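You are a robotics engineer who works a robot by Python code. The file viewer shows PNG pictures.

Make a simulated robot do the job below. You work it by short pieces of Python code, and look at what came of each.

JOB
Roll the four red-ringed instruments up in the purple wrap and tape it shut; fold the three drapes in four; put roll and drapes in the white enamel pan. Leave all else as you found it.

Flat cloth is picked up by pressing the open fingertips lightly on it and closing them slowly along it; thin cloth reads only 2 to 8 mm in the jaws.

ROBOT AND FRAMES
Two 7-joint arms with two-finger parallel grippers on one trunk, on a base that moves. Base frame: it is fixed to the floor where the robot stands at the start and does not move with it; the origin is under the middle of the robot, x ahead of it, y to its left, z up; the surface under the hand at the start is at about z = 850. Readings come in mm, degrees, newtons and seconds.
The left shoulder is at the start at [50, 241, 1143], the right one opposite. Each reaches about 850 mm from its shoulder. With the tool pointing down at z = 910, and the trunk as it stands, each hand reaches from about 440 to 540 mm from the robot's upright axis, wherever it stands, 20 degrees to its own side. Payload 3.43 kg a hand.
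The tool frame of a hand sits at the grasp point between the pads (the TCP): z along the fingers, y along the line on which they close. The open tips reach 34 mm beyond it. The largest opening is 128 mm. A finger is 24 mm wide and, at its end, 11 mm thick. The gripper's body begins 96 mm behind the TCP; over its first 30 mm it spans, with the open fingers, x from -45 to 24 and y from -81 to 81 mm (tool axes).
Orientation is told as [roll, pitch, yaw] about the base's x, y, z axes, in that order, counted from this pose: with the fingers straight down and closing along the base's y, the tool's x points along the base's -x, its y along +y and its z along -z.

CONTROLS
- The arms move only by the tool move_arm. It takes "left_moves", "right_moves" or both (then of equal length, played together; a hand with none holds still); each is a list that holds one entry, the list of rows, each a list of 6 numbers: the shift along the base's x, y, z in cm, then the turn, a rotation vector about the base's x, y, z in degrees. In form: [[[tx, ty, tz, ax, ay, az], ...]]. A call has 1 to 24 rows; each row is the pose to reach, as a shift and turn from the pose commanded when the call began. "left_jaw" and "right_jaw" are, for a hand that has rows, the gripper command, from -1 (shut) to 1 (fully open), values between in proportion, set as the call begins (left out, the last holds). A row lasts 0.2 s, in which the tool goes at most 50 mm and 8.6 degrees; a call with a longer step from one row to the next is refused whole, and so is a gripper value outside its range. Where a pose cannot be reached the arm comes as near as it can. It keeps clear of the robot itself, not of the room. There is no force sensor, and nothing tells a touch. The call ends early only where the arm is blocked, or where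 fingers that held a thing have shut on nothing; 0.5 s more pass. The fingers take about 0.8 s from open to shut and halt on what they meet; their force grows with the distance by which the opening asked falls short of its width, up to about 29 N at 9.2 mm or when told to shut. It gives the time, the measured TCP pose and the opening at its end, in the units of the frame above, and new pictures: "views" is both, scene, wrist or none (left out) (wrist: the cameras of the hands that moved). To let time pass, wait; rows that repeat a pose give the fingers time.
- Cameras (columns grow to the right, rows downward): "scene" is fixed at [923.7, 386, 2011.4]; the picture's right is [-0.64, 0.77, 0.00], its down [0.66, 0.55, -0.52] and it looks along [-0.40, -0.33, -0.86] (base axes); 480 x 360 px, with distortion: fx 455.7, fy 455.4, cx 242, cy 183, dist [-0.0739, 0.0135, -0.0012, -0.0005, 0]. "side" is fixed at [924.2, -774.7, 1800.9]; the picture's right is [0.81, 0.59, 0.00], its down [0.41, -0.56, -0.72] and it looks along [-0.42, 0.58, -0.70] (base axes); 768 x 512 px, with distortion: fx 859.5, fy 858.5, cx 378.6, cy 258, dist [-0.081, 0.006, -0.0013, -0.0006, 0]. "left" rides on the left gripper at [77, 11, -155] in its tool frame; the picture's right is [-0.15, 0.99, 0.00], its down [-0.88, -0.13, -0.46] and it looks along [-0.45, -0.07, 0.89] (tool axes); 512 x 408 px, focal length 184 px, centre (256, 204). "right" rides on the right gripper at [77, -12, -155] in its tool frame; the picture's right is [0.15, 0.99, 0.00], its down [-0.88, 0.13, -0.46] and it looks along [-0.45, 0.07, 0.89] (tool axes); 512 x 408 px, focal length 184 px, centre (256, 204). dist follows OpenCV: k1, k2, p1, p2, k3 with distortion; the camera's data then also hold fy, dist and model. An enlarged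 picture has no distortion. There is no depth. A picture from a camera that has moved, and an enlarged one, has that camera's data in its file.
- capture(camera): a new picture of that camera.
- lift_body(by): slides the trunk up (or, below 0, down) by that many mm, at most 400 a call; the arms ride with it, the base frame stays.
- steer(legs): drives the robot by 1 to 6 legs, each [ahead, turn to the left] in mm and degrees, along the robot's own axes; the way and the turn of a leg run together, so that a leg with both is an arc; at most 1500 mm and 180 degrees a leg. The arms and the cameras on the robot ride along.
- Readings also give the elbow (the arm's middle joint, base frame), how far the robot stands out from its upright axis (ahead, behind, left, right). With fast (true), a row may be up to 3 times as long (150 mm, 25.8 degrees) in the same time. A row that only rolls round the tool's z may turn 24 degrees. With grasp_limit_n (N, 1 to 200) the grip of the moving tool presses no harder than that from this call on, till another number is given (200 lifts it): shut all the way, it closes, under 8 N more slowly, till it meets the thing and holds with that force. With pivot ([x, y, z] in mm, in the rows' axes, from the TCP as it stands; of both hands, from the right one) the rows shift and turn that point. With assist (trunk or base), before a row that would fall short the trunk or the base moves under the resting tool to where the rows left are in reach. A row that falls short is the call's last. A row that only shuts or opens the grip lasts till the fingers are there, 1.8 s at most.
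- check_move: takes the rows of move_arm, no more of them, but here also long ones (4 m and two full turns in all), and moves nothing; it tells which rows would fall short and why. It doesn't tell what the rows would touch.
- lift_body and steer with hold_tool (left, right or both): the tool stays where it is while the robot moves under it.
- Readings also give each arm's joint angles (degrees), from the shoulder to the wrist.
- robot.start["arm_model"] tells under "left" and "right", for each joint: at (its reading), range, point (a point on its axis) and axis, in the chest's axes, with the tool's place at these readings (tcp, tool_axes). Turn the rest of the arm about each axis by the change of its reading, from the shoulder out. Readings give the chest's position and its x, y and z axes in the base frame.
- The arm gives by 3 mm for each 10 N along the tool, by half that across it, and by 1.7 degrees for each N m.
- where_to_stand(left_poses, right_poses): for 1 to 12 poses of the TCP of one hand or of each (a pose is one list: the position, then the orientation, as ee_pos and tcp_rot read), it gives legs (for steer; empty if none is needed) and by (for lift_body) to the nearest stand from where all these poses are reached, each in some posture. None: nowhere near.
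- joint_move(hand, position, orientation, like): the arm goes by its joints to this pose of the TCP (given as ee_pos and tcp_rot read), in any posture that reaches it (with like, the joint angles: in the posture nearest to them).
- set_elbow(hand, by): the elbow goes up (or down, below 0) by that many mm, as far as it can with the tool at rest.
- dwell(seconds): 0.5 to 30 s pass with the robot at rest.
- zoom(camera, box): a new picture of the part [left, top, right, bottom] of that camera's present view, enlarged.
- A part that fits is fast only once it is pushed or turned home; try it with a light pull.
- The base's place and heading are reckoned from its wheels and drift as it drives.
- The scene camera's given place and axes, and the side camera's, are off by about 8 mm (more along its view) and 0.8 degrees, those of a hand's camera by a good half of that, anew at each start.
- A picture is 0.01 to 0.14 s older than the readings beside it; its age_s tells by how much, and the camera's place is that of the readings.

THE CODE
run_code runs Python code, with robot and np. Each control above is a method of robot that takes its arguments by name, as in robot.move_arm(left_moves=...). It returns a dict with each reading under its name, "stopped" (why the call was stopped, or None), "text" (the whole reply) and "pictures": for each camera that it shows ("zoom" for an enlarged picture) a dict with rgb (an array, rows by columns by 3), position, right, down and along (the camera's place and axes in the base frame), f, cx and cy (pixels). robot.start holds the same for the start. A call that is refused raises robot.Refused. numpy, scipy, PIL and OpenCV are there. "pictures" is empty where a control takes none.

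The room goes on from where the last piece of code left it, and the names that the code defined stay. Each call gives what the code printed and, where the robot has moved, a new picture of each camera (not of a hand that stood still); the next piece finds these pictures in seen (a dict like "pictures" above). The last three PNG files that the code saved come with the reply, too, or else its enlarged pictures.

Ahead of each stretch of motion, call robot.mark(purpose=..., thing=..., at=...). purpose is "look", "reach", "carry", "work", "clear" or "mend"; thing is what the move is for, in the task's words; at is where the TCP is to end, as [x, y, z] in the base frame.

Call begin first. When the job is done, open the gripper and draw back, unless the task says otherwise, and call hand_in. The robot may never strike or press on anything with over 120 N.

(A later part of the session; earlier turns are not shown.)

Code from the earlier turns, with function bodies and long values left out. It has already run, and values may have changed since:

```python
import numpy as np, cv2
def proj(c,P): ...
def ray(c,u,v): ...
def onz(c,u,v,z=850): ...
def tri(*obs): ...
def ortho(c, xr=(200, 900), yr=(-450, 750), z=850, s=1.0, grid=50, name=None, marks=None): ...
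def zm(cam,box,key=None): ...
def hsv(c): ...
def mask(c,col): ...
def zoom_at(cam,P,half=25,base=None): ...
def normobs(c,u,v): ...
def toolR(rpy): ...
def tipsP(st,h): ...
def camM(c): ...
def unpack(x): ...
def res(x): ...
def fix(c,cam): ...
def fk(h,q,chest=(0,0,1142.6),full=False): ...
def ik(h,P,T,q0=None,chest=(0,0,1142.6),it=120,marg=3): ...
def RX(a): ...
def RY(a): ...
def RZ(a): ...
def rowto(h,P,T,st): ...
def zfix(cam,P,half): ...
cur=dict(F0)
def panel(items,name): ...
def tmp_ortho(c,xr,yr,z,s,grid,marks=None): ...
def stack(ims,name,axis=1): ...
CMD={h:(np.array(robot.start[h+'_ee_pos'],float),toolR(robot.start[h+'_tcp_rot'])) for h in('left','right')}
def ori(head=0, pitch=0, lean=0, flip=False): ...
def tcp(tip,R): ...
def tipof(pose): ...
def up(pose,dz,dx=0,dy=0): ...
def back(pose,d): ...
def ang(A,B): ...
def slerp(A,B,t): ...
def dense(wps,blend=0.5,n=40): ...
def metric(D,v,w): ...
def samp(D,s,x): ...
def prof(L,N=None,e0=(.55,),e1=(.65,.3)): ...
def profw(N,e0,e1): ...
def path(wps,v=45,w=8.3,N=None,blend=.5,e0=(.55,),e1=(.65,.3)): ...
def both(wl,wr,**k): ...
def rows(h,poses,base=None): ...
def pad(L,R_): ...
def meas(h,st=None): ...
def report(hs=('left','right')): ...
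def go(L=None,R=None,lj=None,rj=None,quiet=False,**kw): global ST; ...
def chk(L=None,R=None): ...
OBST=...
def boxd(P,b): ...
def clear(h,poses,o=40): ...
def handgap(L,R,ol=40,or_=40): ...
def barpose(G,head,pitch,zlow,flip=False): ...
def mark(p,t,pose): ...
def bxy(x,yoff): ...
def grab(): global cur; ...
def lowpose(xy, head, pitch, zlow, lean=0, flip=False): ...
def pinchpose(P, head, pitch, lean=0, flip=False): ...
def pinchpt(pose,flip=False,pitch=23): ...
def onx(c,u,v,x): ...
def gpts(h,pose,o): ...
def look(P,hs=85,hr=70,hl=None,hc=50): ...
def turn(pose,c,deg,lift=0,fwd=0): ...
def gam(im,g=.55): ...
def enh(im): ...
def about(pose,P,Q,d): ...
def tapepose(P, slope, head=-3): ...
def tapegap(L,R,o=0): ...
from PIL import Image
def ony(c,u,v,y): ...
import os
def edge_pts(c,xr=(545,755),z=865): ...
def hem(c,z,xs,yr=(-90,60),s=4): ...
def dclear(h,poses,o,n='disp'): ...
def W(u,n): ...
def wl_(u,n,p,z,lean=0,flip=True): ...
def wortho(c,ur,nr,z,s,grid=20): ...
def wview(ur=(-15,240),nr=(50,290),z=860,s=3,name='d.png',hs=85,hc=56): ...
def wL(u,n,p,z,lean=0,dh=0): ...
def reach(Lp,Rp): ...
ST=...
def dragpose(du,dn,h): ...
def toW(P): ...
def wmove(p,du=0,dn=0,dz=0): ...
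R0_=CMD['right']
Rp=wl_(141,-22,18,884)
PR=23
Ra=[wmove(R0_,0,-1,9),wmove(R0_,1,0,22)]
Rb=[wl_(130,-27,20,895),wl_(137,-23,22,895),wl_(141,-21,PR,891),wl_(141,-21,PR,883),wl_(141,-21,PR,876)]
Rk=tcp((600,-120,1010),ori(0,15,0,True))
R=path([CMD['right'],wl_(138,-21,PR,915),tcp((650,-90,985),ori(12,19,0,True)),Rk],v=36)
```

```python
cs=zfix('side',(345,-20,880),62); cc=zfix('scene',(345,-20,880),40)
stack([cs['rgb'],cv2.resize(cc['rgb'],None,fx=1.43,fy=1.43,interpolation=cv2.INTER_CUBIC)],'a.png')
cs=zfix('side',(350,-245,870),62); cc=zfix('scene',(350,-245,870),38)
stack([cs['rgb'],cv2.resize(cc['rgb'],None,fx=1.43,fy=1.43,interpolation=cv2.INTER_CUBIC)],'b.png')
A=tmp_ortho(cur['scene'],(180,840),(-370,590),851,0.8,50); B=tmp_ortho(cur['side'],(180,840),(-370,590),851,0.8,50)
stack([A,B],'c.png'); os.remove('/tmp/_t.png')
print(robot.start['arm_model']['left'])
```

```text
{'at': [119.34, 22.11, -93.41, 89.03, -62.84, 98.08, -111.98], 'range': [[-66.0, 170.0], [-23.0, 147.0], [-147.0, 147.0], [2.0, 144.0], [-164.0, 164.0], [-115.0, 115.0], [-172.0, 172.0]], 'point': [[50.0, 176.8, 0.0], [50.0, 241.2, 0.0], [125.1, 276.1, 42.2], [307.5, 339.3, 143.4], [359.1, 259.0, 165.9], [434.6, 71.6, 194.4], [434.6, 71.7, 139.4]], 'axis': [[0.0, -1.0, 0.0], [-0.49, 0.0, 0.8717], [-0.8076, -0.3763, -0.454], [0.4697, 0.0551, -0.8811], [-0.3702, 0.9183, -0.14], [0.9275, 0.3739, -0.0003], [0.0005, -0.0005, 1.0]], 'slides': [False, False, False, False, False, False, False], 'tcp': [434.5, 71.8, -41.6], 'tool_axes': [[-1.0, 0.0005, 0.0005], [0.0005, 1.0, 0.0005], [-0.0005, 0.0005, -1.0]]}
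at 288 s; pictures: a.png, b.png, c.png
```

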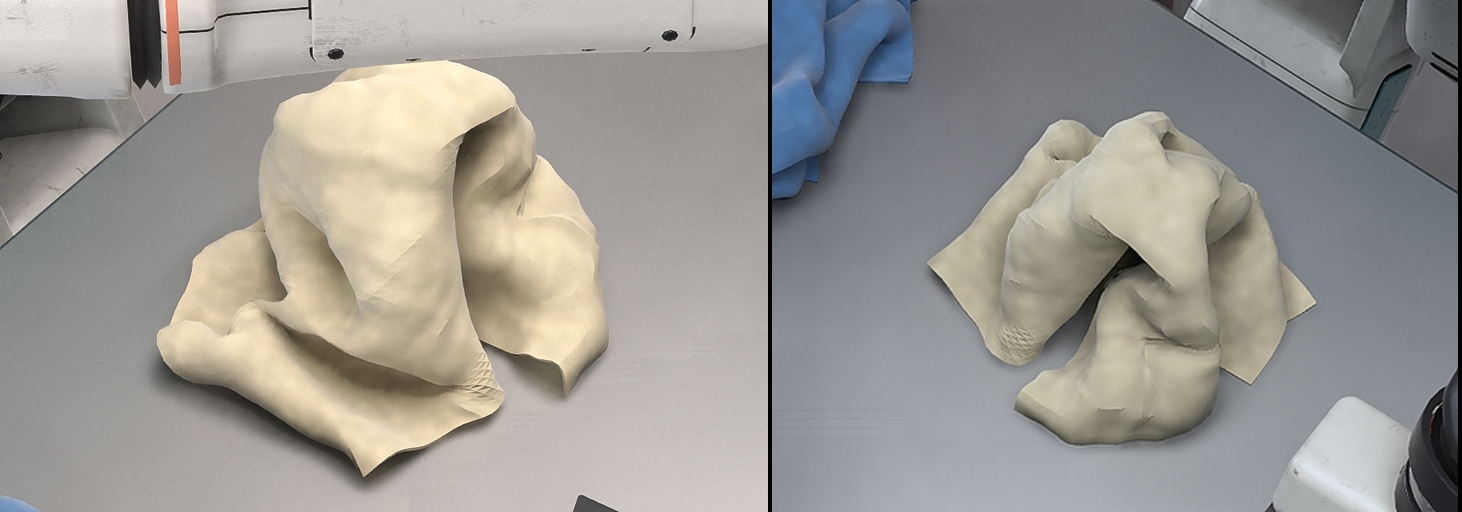

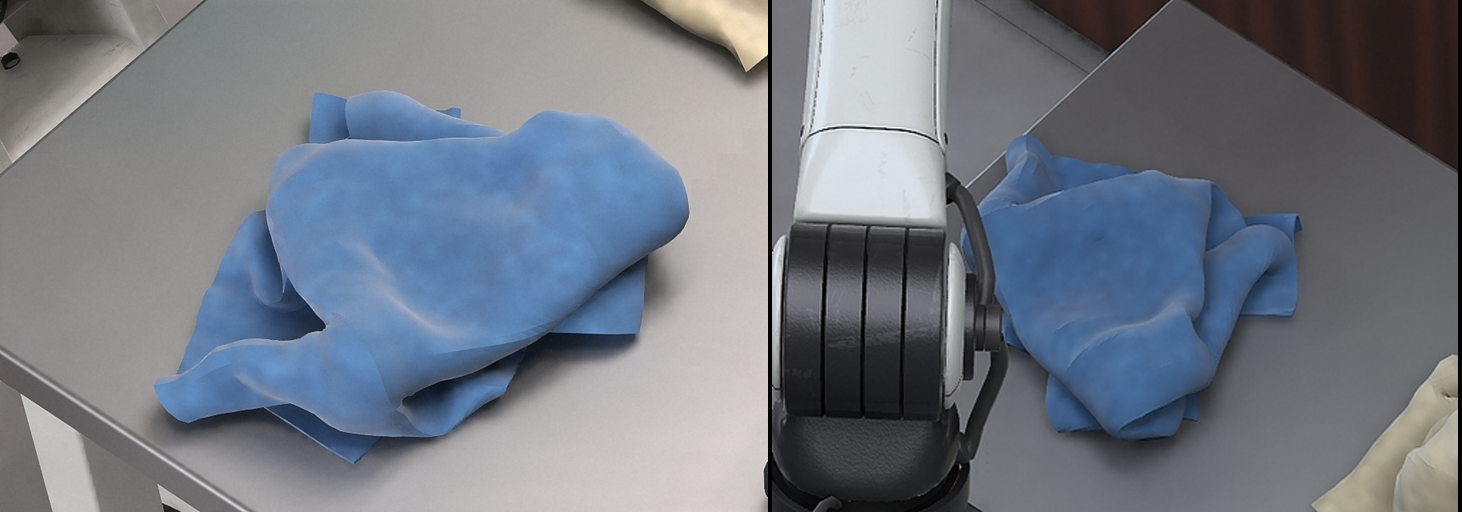

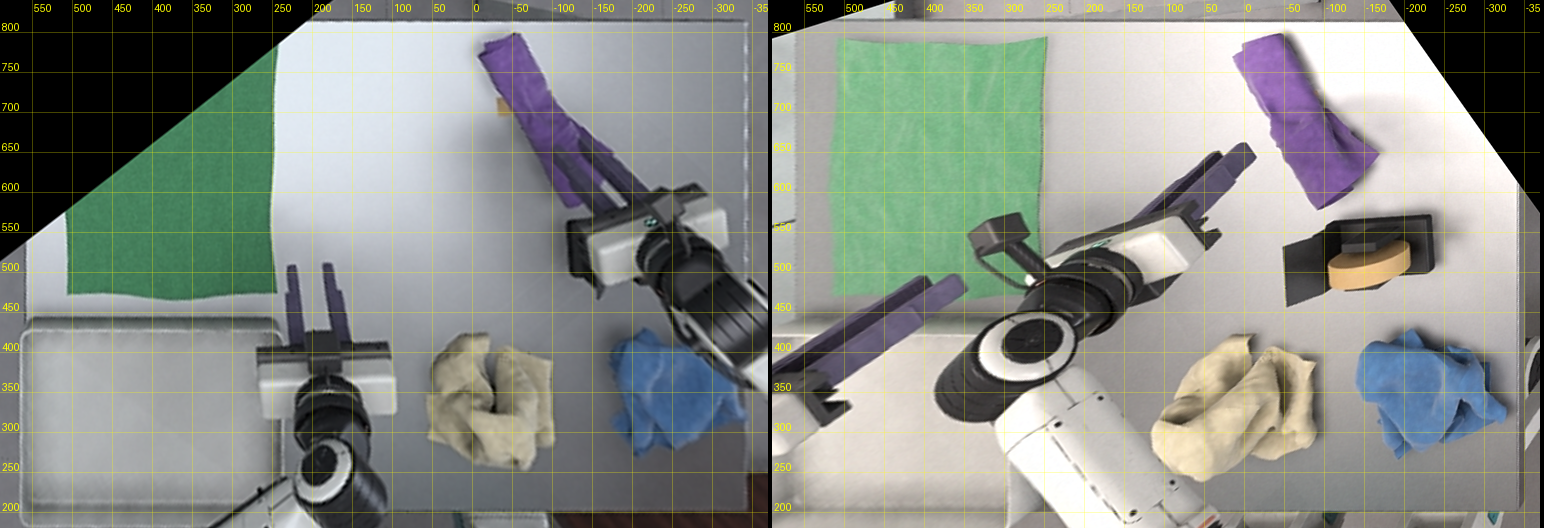

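```python
def can(h,pose,other=None):
    a={h+'_moves':[rows(h,[pose])]}
    o='left' if h=='right' else 'right'
    if other is not None: a[o+'_moves']=[rows(o,[other])]
    t=robot.check_move(**a)['text']; return 'ok' if 'every row' in t else t[t.find('(')+8:][:70]
Lfar=tcp((600,480,1000),ori(30,25,0))
for hd_,p in [(45,30),(45,45),(60,35),(60,45),(75,40),(75,50)]:
    print('R',hd_,p,can('right',lowpose((482,260),hd_,p,851,0,True),Lfar))
for xy,hd_,p in [((482,495),0,0),((482,495),10,10),((775,260),0,30),((775,260),0,38),((775,495),20,45),((482,260),0,0),((482,260),0,15)]:
    print('L',xy,hd_,p,can('left',lowpose(xy,hd_,p,851)))
for xy,hd_,p in [((392,-85),0,0),((392,-85),0,-15),((392,-85),30,15),((400,-210),0,0),((360,-310),-20,0),((300,-190),0,-15),((500,-20),45,30),((500,-20),0,35)]:
    print('R',xy,hd_,p,can('right',lowpose(xy,hd_,p,851,0,True)))
cs=zfix('side',(630,378,851),110)
A=tmp_ortho(cs,(440,820),(220,540),851.5,2.4,20); Image.fromarray(A).save('a.png'); os.remove('/tmp/_t.png')
```

```text
R 45 30 the arm would meet the robot's body; short by 22.0 mm and 2.0 degrees;
R 45 45 ok
R 60 35 ok
R 60 45 ok
R 75 40 ok
R 75 50 ok
L (482, 495) 0 0 ok
L (482, 495) 10 10 ok
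L (775, 260) 0 30 ok
L (775, 260) 0 38 ok
L (775, 495) 20 45 ok
L (482, 260) 0 0 ok
L (482, 260) 0 15 ok
R (392, -85) 0 0 ok
R (392, -85) 0 -15 ok
R (392, -85) 30 15 ok
R (400, -210) 0 0 ok
R (360, -310) -20 0 ok
R (300, -190) 0 -15 ok
R (500, -20) 45 30 ok
R (500, -20) 0 35 ok
at 288 s; pictures: scene, side, a.png
```

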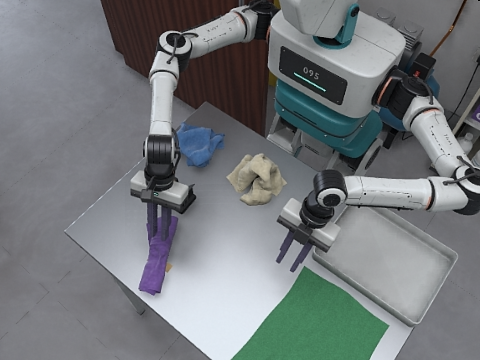

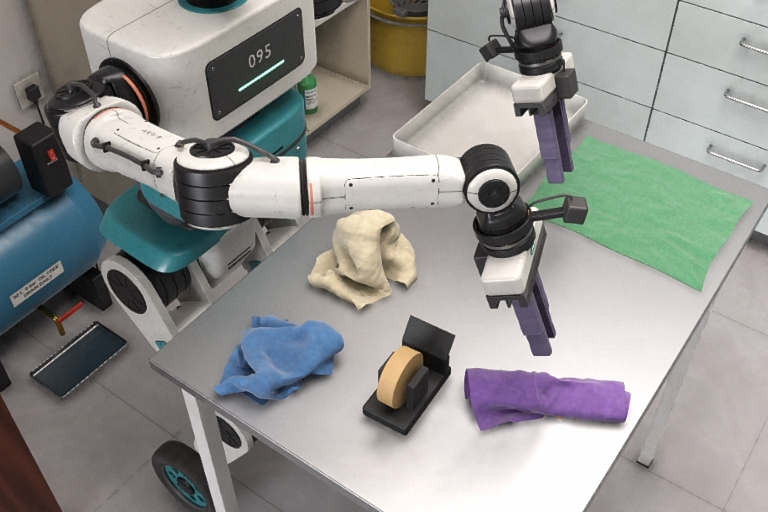

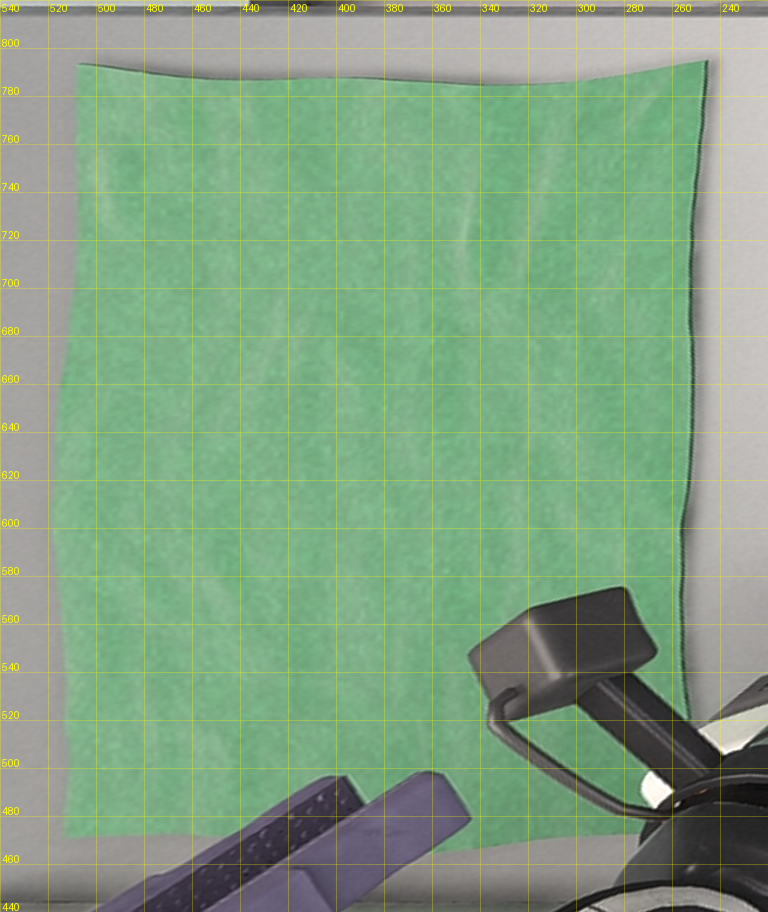

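```python
import time
grab()
from PIL import Image
Image.fromarray(cur['side']['rgb']).save('a.png')
Image.fromarray(cur['scene']['rgb']).resize((960,720),Image.LANCZOS).save('b.png')
print(OBST)
report()
```

```text
{'disp': ((495, 572), (-242, -115), (850, 950)), 'pan': ((205, 442), (238, 566), (850, 902)), 'beige': ((280, 425), (-95, 62), (850, 932)), 'blue': ((270, 440), (-320, -160), (850, 915))}
  left tip [545.3 225.3 975.1] err [0.2 0.2 0.1] 0.2 open 27.8 q [106, 50, -96, 103, -93, 80, -120]
  right tip [679.5 -74.3 956.6] err [-0.2 -0.6  0.4] 0.2 open 20.0 q [103, 13, -103, 55, -82, 70, 24]
at 288 s; pictures: a.png, b.png
```

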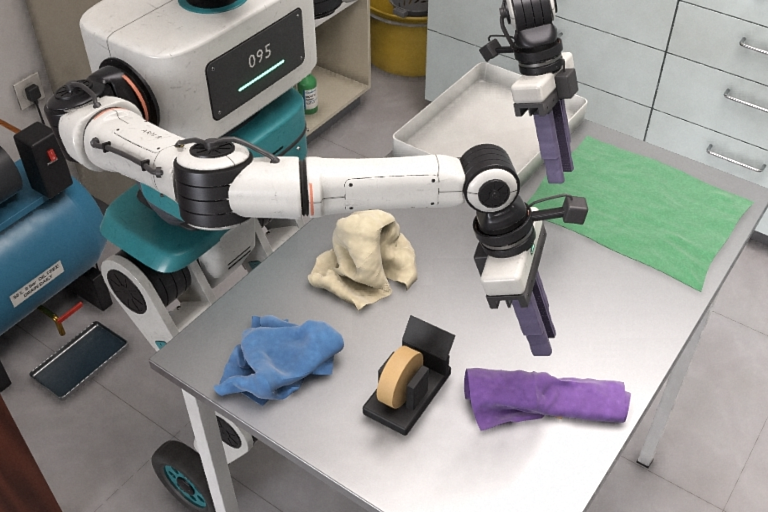

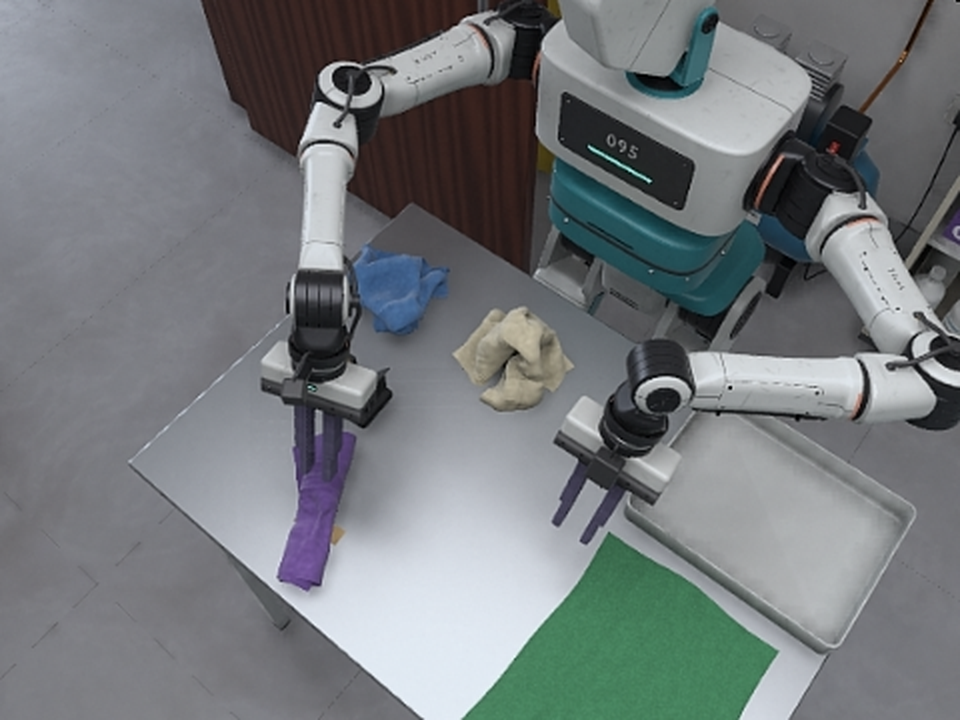

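```python
import os
ims=[tmp_ortho(cur[k],(430,830),(200,560),851,1.8,50) for k in ('side','scene','left')]
os.remove('/tmp/_t.png')
stack(ims,'a.png')
Image.fromarray(cur['left']['rgb']).resize((1024,816),Image.LANCZOS).save('b.png')
for hd,p in [(45,45),(45,40),(50,38),(55,35),(45,35),(40,40),(35,45)]:
    P=lowpose((489,263),hd,p,850,flip=True); print('R',hd,p,can('right',P,lowpose((487,495),0,20,850))); clear('right',[P],28)
for hd,p in [(0,0),(0,15),(0,25),(0,35),(-15,25),(15,25)]:
    P=lowpose((487,495),hd,p,850); print('L',hd,p,can('left',P)); clear('left',[P],28)
```

```text
R 45 45 ok
right clear {'fing-table': (-0.3, 0), 'fing-pan': (0.0, 0)}
R 45 40 ok
right clear {'fing-table': (-0.3, 0), 'fing-pan': (0.0, 0)}
R 50 38 ok
right clear {'fing-table': (-0.3, 0), 'fing-pan': (0.0, 0)}
R 55 35 ok
right clear {'fing-table': (-0.3, 0), 'fing-pan': (0.6, 0)}
R 45 35 ok
right clear {'fing-table': (-0.3, 0), 'fing-pan': (0.0, 0)}
R 40 40 ok
right clear {'fing-table': (-0.3, 0), 'fing-pan': (0.0, 0)}
R 35 45 ok
right clear {'fing-table': (-0.3, 0), 'fing-pan': (0.0, 0), 'body-pan': (27.7, 0)}
L 0 0 ok
left clear {'fing-table': (-0.3, 0)}
L 0 15 ok
left clear {'fing-table': (-0.3, 0), 'fing-pan': (28.2, 0)}
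L 0 25 ok
left clear {'fing-table': (-0.3, 0), 'fing-pan': (17.3, 0)}
L 0 35 ok
left clear {'fing-table': (-0.3, 0), 'fing-pan': (6.7, 0)}
L -15 25 joint 7 at its end (1 is at the shoulder); short by 50.0 mm and 4.0 de
left clear {'fing-table': (-0.3, 0), 'fing-pan': (11.1, 0)}
L 15 25 ok
left clear {'fing-table': (-0.3, 0), 'fing-pan': (11.1, 0)}
at 288 s; pictures: scene, side, a.png, b.png
```

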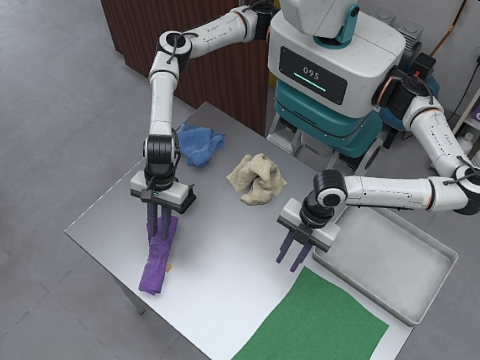

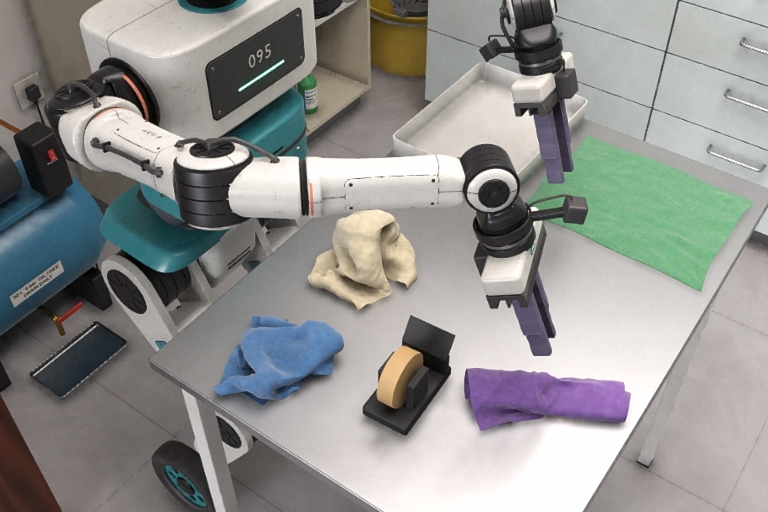

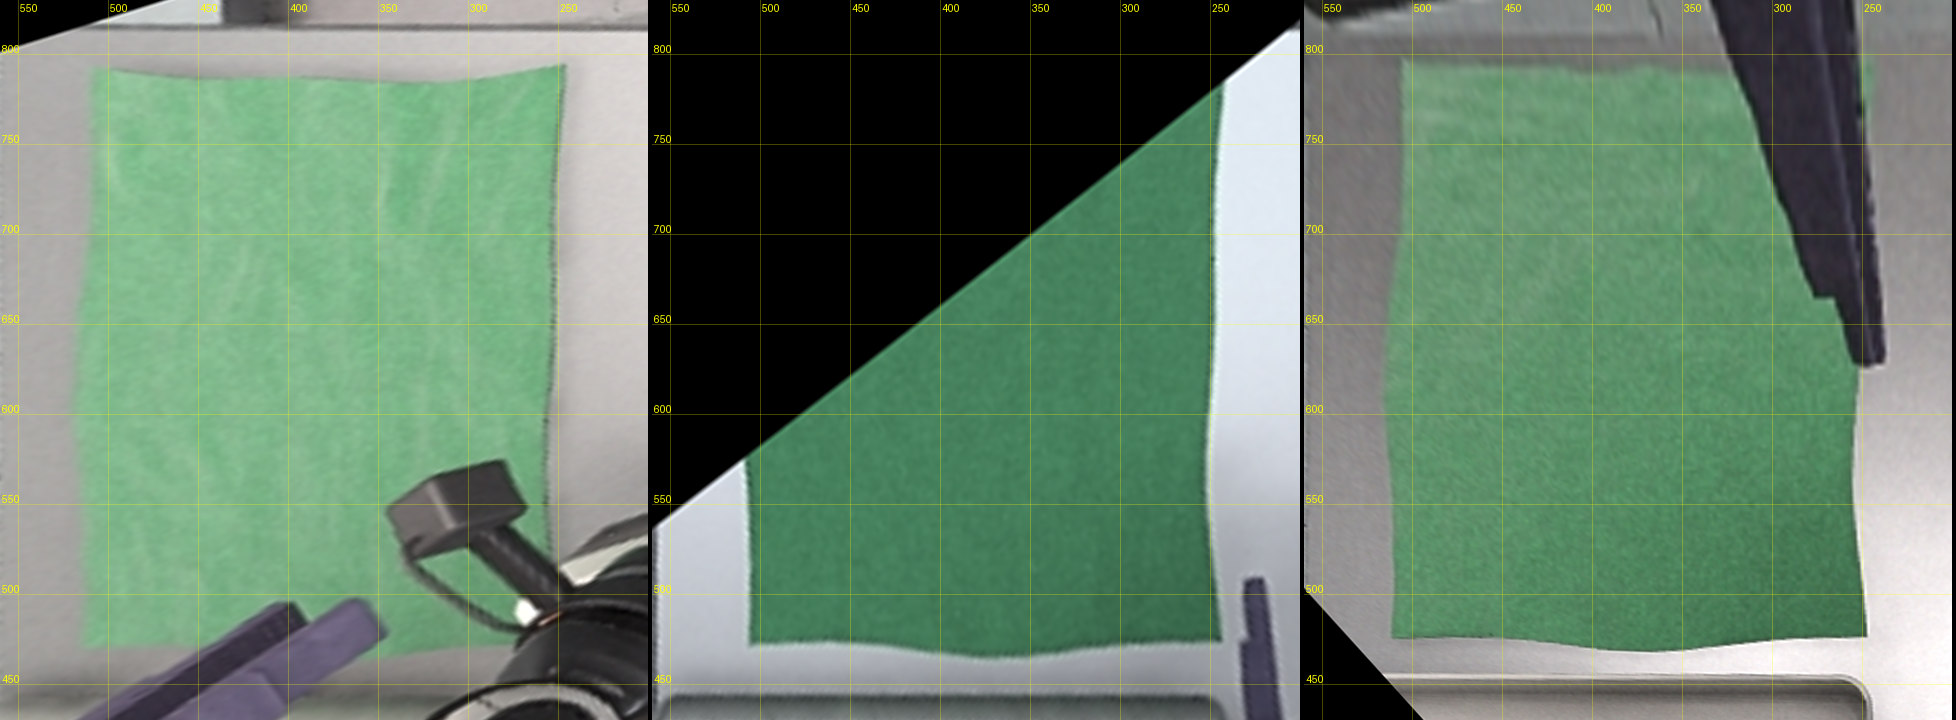

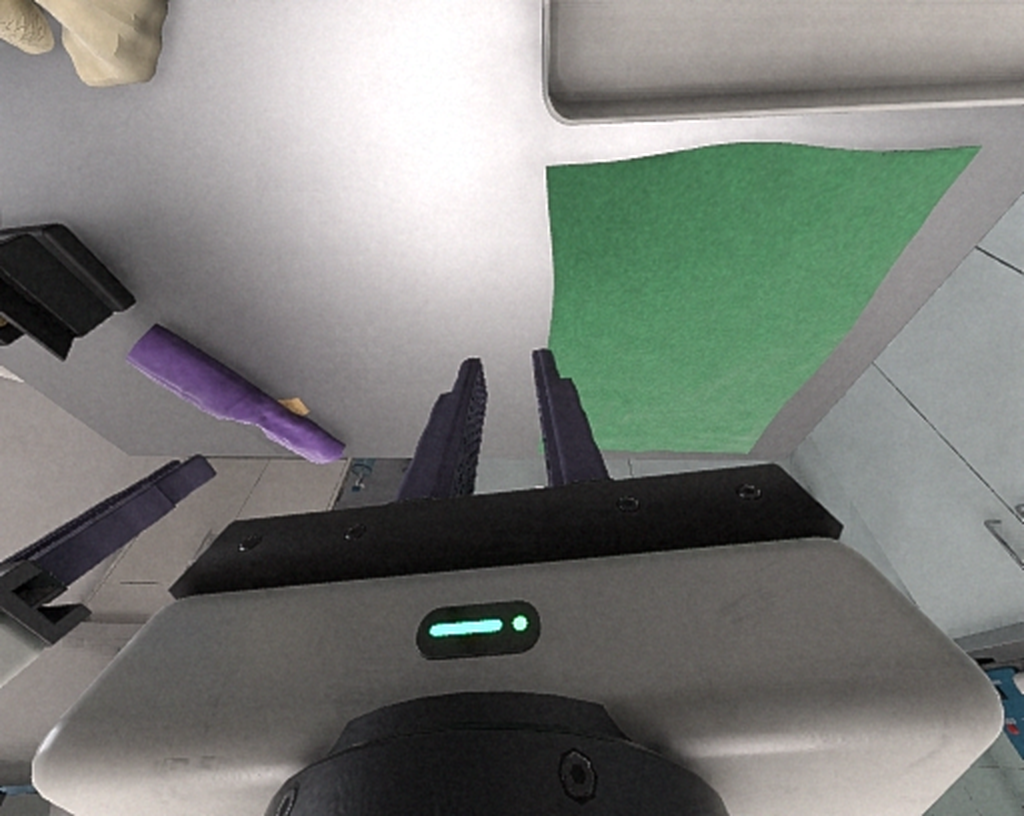

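```python
def Lp(x,y,z,head=90,pitch=0,lean=0): return tcp((x,y,z),ori(head,pitch,lean))
for hd,p in [(85,45),(80,45),(75,42),(85,50),(90,50)]:
    P=lowpose((494,259),hd,p,850,flip=True); print('R',hd,p,can('right',P,Lp(494,497,850))); clear('right',[P],28)
for (x,y,z) in [(500,230,1150),(500,200,1150),(660,230,990),(660,200,990),(660,170,990),(520,200,853)]:
    print((x,y,z),[ (hd,p,can('right',lowpose((x,y),hd,p,z,flip=True),Lp(x,y+236,z))[:12]) for hd,p in [(80,45),(65,50),(50,55),(65,65)]])
for (x,y,z) in [(500,450,1150),(660,450,990),(520,450,853)]:
    print((x,y,z),[ (hd,p,l,can('left',Lp(x,y,z,hd,p,l))[:22]) for hd,p,l in [(90,0,0),(90,0,20),(90,-20,0),(90,20,0),(90,0,40)]])
```

```text
R 85 45 ok
right clear {'fing-table': (-0.3, 0), 'fing-pan': (20.0, 0)}
R 80 45 ok
right clear {'fing-table': (-0.3, 0), 'fing-pan': (17.6, 0)}
R 75 42 ok
right clear {'fing-table': (-0.3, 0), 'fing-pan': (14.8, 0)}
R 85 50 ok
right clear {'fing-table': (-0.3, 0), 'fing-pan': (20.1, 0)}
R 90 50 ok
right clear {'fing-table': (-0.3, 0), 'fing-pan': (22.0, 0)}
(500, 230, 1150) [(80, 45, 'ok'), (65, 50, 'ok'), (50, 55, 'ok'), (65, 65, 'ok')]
(500, 200, 1150) [(80, 45, 'ok'), (65, 50, 'ok'), (50, 55, 'ok'), (65, 65, 'ok')]
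(660, 230, 990) [(80, 45, 'the arm is s'), (65, 50, 'the arm is s'), (50, 55, 'the arm is s'), (65, 65, 'the arm is s')]
(660, 200, 990) [(80, 45, 'joint 4 at i'), (65, 50, 'joint 4 at i'), (50, 55, 'joint 4 at i'), (65, 65, 'joint 4 at i')]
(660, 170, 990) [(80, 45, 'the arm is s'), (65, 50, 'the arm is s'), (50, 55, 'the arm is s'), (65, 65, 'the arm is s')]
(520, 200, 853) [(80, 45, 'ok'), (65, 50, 'ok'), (50, 55, 'ok'), (65, 65, 'ok')]
(500, 450, 1150) [(90, 0, 0, 'ok'), (90, 0, 20, 'ok'), (90, -20, 0, 'ok'), (90, 20, 0, 'ok'), (90, 0, 40, 'ok')]
(660, 450, 990) [(90, 0, 0, 'the arm is stretched; '), (90, 0, 20, 'ok'), (90, -20, 0, 'joint 4 at its end (1 '), (90, 20, 0, 'joint 4 at its end (1 '), (90, 0, 40, 'ok')]
(520, 450, 853) [(90, 0, 0, 'ok'), (90, 0, 20, 'ok'), (90, -20, 0, 'ok'), (90, 20, 0, 'ok'), (90, 0, 40, 'ok')]
at 288 s; pictures: scene, side
```

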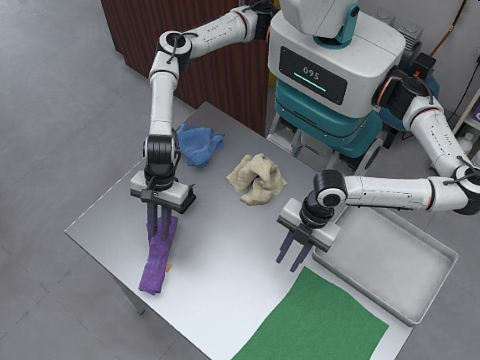

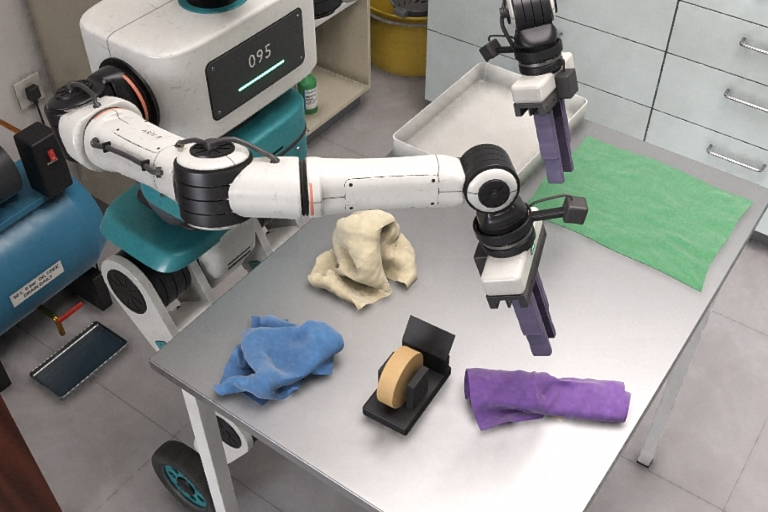

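```python
for (x,y,z) in [(660,240,990),(660,220,990),(660,200,990)]:
    print((x,y,z),[ (hd,p,l,can('right',lowpose((x,y),hd,p,z,lean=l,flip=True),Lp(x,y+236,z,90,0,28))[:12]) for hd,p,l in [(85,45,0),(85,45,20),(85,45,30),(65,50,0),(70,45,15)]])
GR=lowpose((494,258),85,44,850,flip=True); GL=Lp(494,496,850)
hR=up(GR,22); hL=up(GL,22)
wr=[CMD['right'],lowpose((540,130),60,40,950,flip=True),up(GR,60,5,-20),hR]
wl=[CMD['left'],Lp(520,430,970,60,8,0),up(GL,60,0,-5),hL]
L,R=both(wl,wr)
chk(L,R); clear('left',L,28); clear('right',R,28); handgap(L,R,28,28)
print(len(L)); print(np.round(tipof(CMD['right'])), np.round(CMD['right'][1],2))
```

```text
(660, 240, 990) [(85, 45, 0, 'the arm is s'), (85, 45, 20, 'the arm woul'), (85, 45, 30, 'ok'), (65, 50, 0, 'ok'), (70, 45, 15, 'ok')]
(660, 220, 990) [(85, 45, 0, 'the arm is s'), (85, 45, 20, 'ok'), (85, 45, 30, 'ok'), (65, 50, 0, 'ok'), (70, 45, 15, 'ok')]
(660, 200, 990) [(85, 45, 0, 'the arm is s'), (85, 45, 20, 'ok'), (85, 45, 30, 'ok'), (65, 50, 0, 'ok'), (70, 45, 15, 'ok')]
chk 13 every row is in reach
left clear {'fing-table': (21.7, 12), 'fing-pan': (22.4, 12)}
right clear {'fing-table': (21.7, 12), 'fing-pan': (20.1, 12)}
handgap (np.float64(174.7), 2, 'body', 'body')
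13
[680. -74. 956.] [[ 0.89  0.32  0.34]
 [ 0.3  -0.95  0.12]
 [ 0.35 -0.   -0.94]]
at 288 s; pictures: scene, side
```

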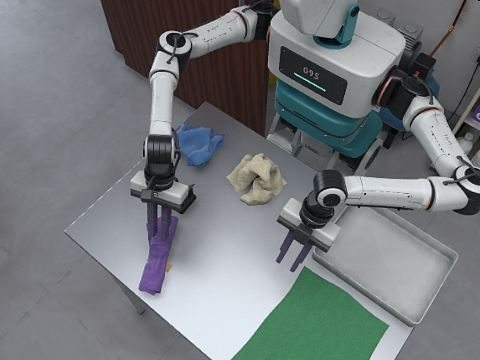

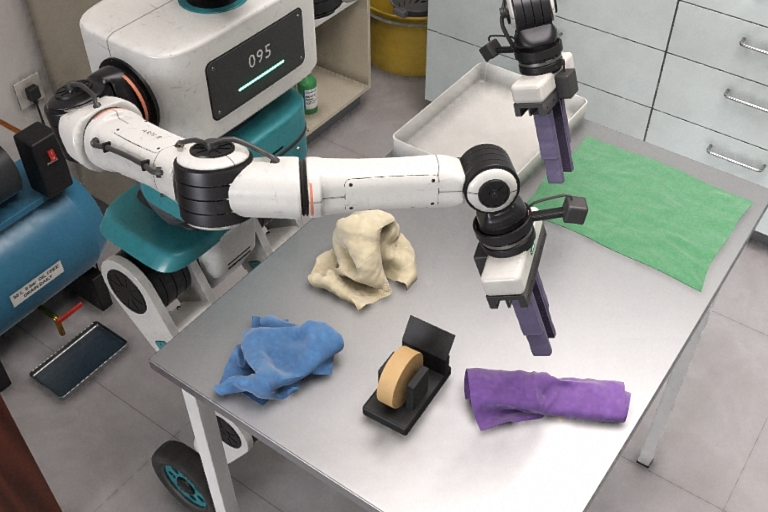

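```python
mark('reach','green drape',GR)
go(L,R,lj=28,rj=28)
grab()
a=zfix('right',(490,255,852),45)['rgb']; b=zfix('left',(490,497,852),45)['rgb']
stack([a,b],'a.png')
ims=[tmp_ortho(cur['right'],(440,560),(210,330),851.5,6,10),tmp_ortho(cur['left'],(440,560),(430,550),851.5,6,10)]
os.remove('/tmp/_t.png'); stack(ims,'b.png')
```

```text
t 291.5 rows 13 chest z 1142.2
  left tip [493.7 496.3 872.4] err [-0.2  0.2  0.4] 0.3 open 27.8 q [99, 66, -103, 74, -85, 86, -82]
  right tip [494.1 264.9 880.1] err [-0.5 -0.2 -0.2] 0.3 open 27.8 q [83, -5, -93, 64, -80, 43, -23]
at 291 s; pictures: scene, right, left, side, a.png, b.png
```

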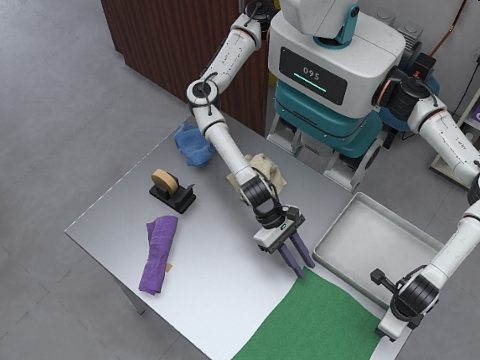

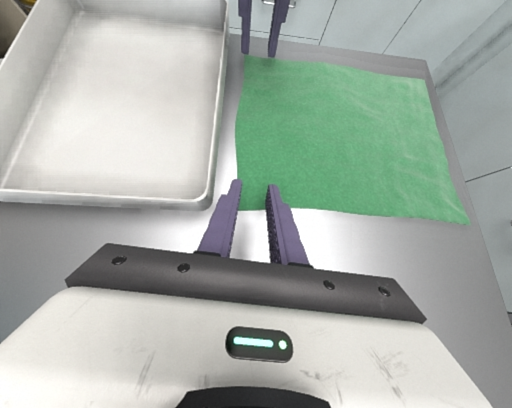

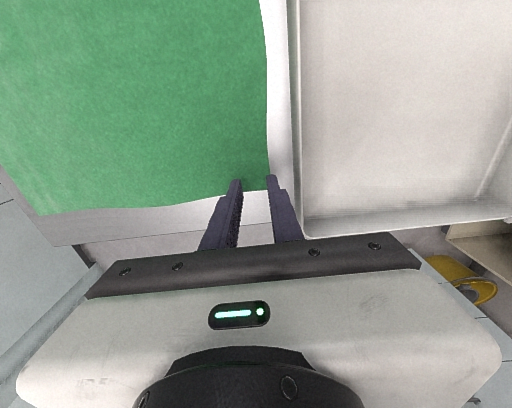

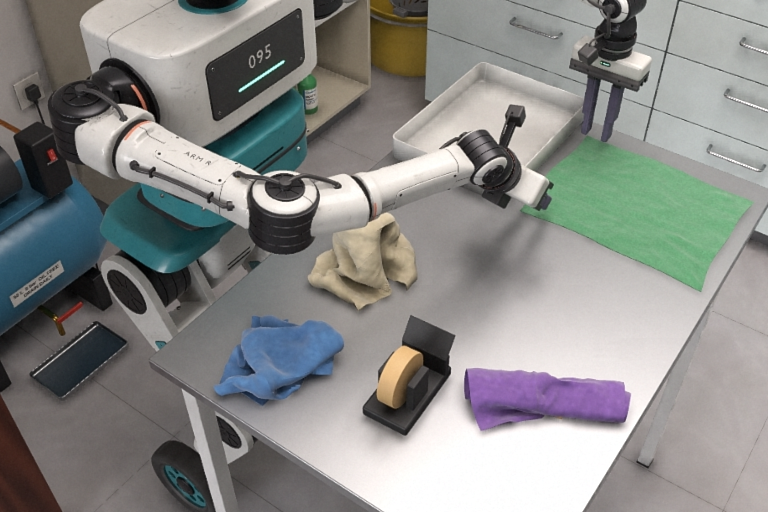

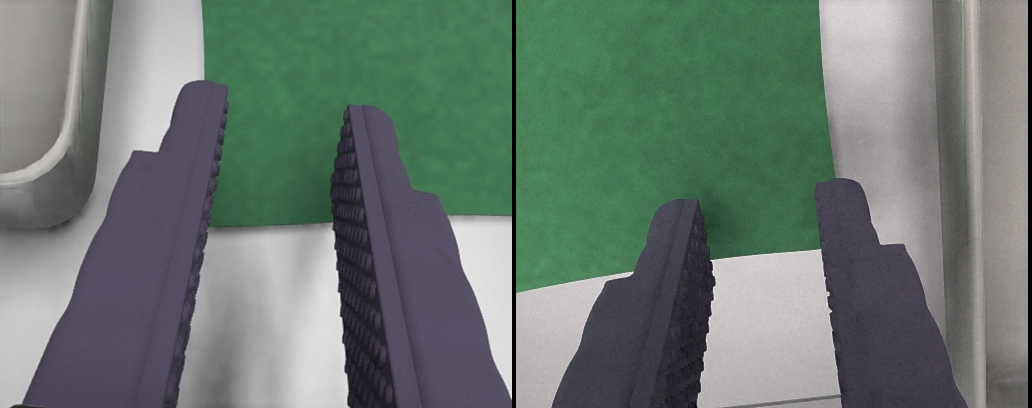

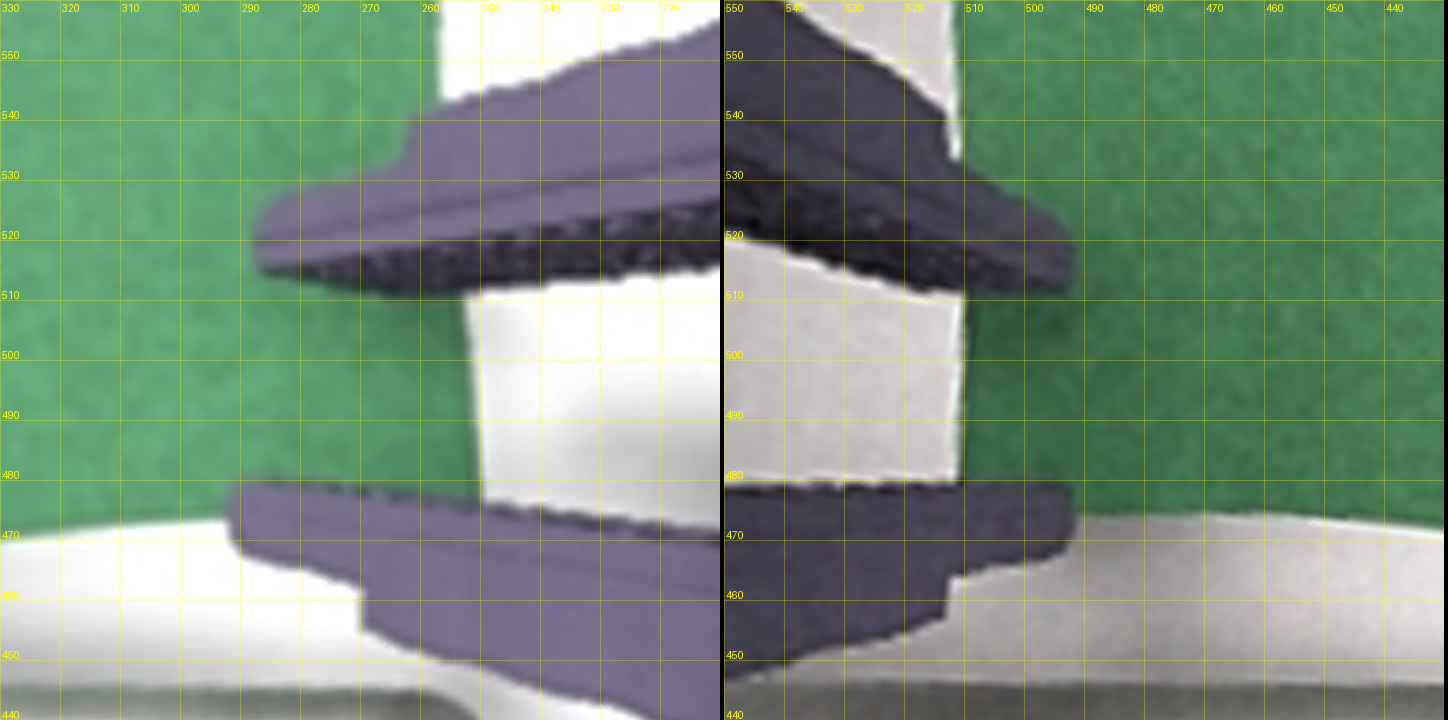

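```python
GR=lowpose((494,260),85,44,850,flip=True); GL=Lp(494,496,850)
L,R=both([CMD['left'],GL],[CMD['right'],GR],v=12)
go(L,R)
dR=np.array([np.sin(np.radians(85)),-np.cos(np.radians(85)),0])
mark('work','green drape',up(GR,0,12.5,-1))
L=[up(GL,0,12.5*t) for t in (0.1,0.35,0.65,0.9,1)]; R=[(GR[0]+dR*12.5*t,GR[1]) for t in (0.1,0.35,0.65,0.9,1)]
go(L,R,lj=0,rj=0,grasp_limit_n=9)
grab()
a=zfix('right',(505,262,858),40)['rgb']; b=zfix('left',(505,497,858),40)['rgb']
c=zfix('scene',(505,262,858),25)['rgb']; d=zfix('side',(505,497,858),30)['rgb']
stack([a,b],'a.png'); stack([c,d],'b.png')
```

```text
t 292.6 rows 4 chest z 1142.4
  left tip [493.8 495.9 851.8] err [-0.2 -0.3  1.8] 0.3 open 27.8 q [96, 66, -104, 74, -86, 83, -82]
  right tip [494.7 267.  860.7] err [ 0.  -0.2  2.3] 0.3 open 27.8 q [80, -6, -93, 62, -80, 42, -24]
t 294.5 rows 5 chest z 1142.2
  left tip [506.7 496.  851.8] err [0.1 0.  1.8] 0.1 open 0.0 q [96, 63, -103, 70, -85, 83, -84]
  right tip [507.6 266.5 860.7] err [0.4 0.3 2.2] 0.5 open 0.0 q [80, -7, -92, 59, -79, 43, -29]
at 294 s; pictures: scene, right, left, side, a.png, b.png
```

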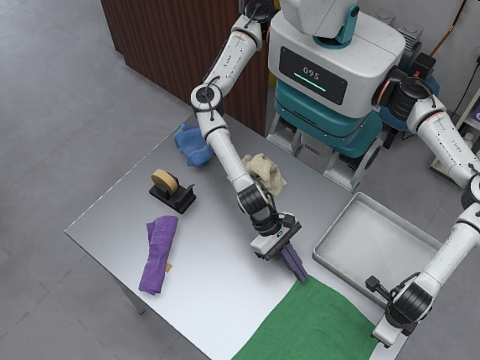

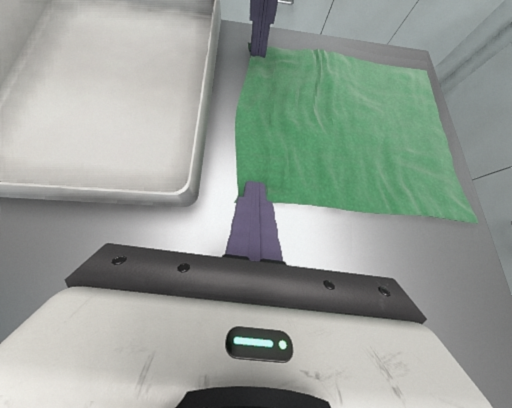

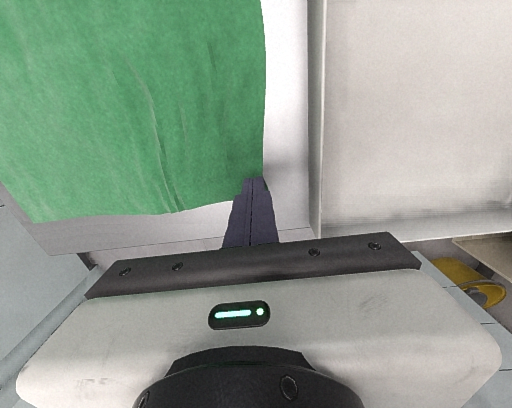

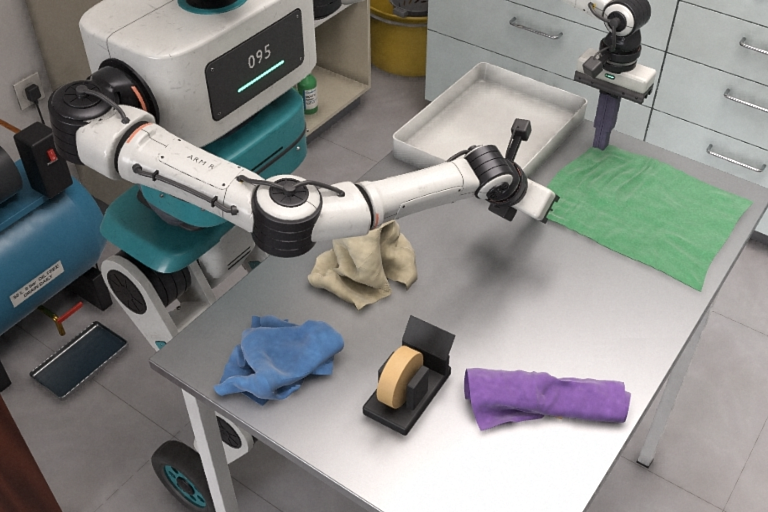

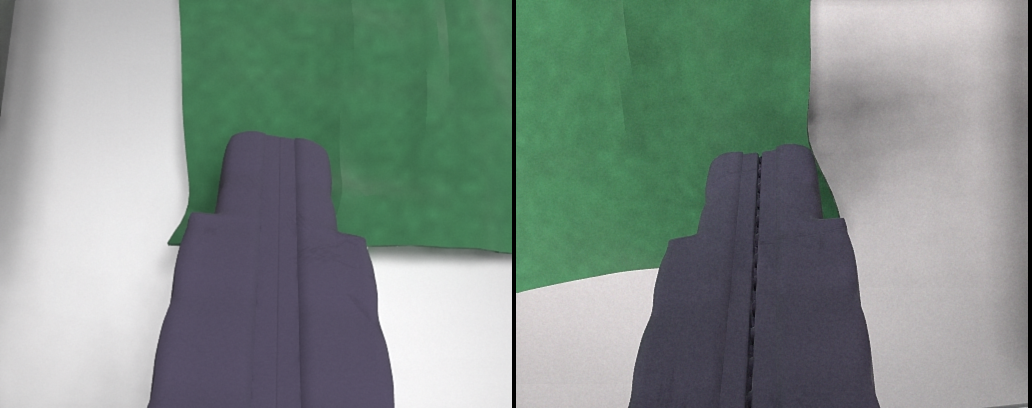

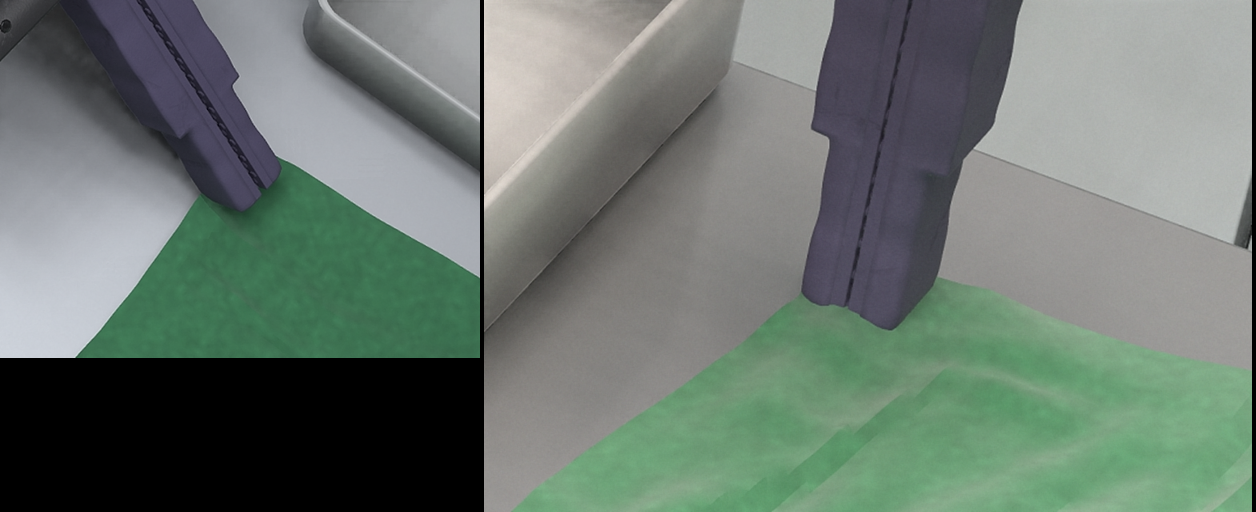

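```python
ims=[tmp_ortho(cur[k],(430,830),(200,560),851.5,1.8,50) for k in ('side','scene','right')]
os.remove('/tmp/_t.png')
stack(ims,'a.png')
a=zfix('side',(380,-20,880),60)['rgb']; b=zfix('side',(350,-245,870),60)['rgb']
stack([a,b],'b.png')
print(ST['text'])
```

```text
clock: 294.5
left_ee_pos: [506.6, 496.0, 885.8]
left_tcp_rot: [-0.1, 0.0, 90.0]
left_opening: 0.0
left_joint angles: [95.8, 63.0, -103.1, 69.8, -84.7, 83.4, -83.8]
left_elbow: [208.0, 509.0, 1154.0]
right_ee_pos: [505.4, 242.8, 885.0]
right_tcp_rot: [0.2, 44.5, -94.9]
right_opening: 0.0
right_joint angles: [79.7, -6.6, -91.9, 58.6, -78.9, 42.9, -28.6]
right_elbow: [351.0, -185.0, 1086.9]
left joints allow a turn about the tool's z of: [80.0, -250.0]
right joints allow a turn about the tool's z of: [230.0, -140.0]
trunk travel left (down, up): [-314.0, 87.0]
robot x, y, heading: [1.7, 2.0, -0.2]
stands out: [570.0, 280.0, 570.0, 300.0]
chest position: [-0.5, -0.3, 1142.2]
chest axes: [[1.0, 0.0, 0.0006], [0.0, 1.0, 0.0004], [-0.0006, -0.0004, 1.0]]
at 294 s; pictures: a.png, b.png
```

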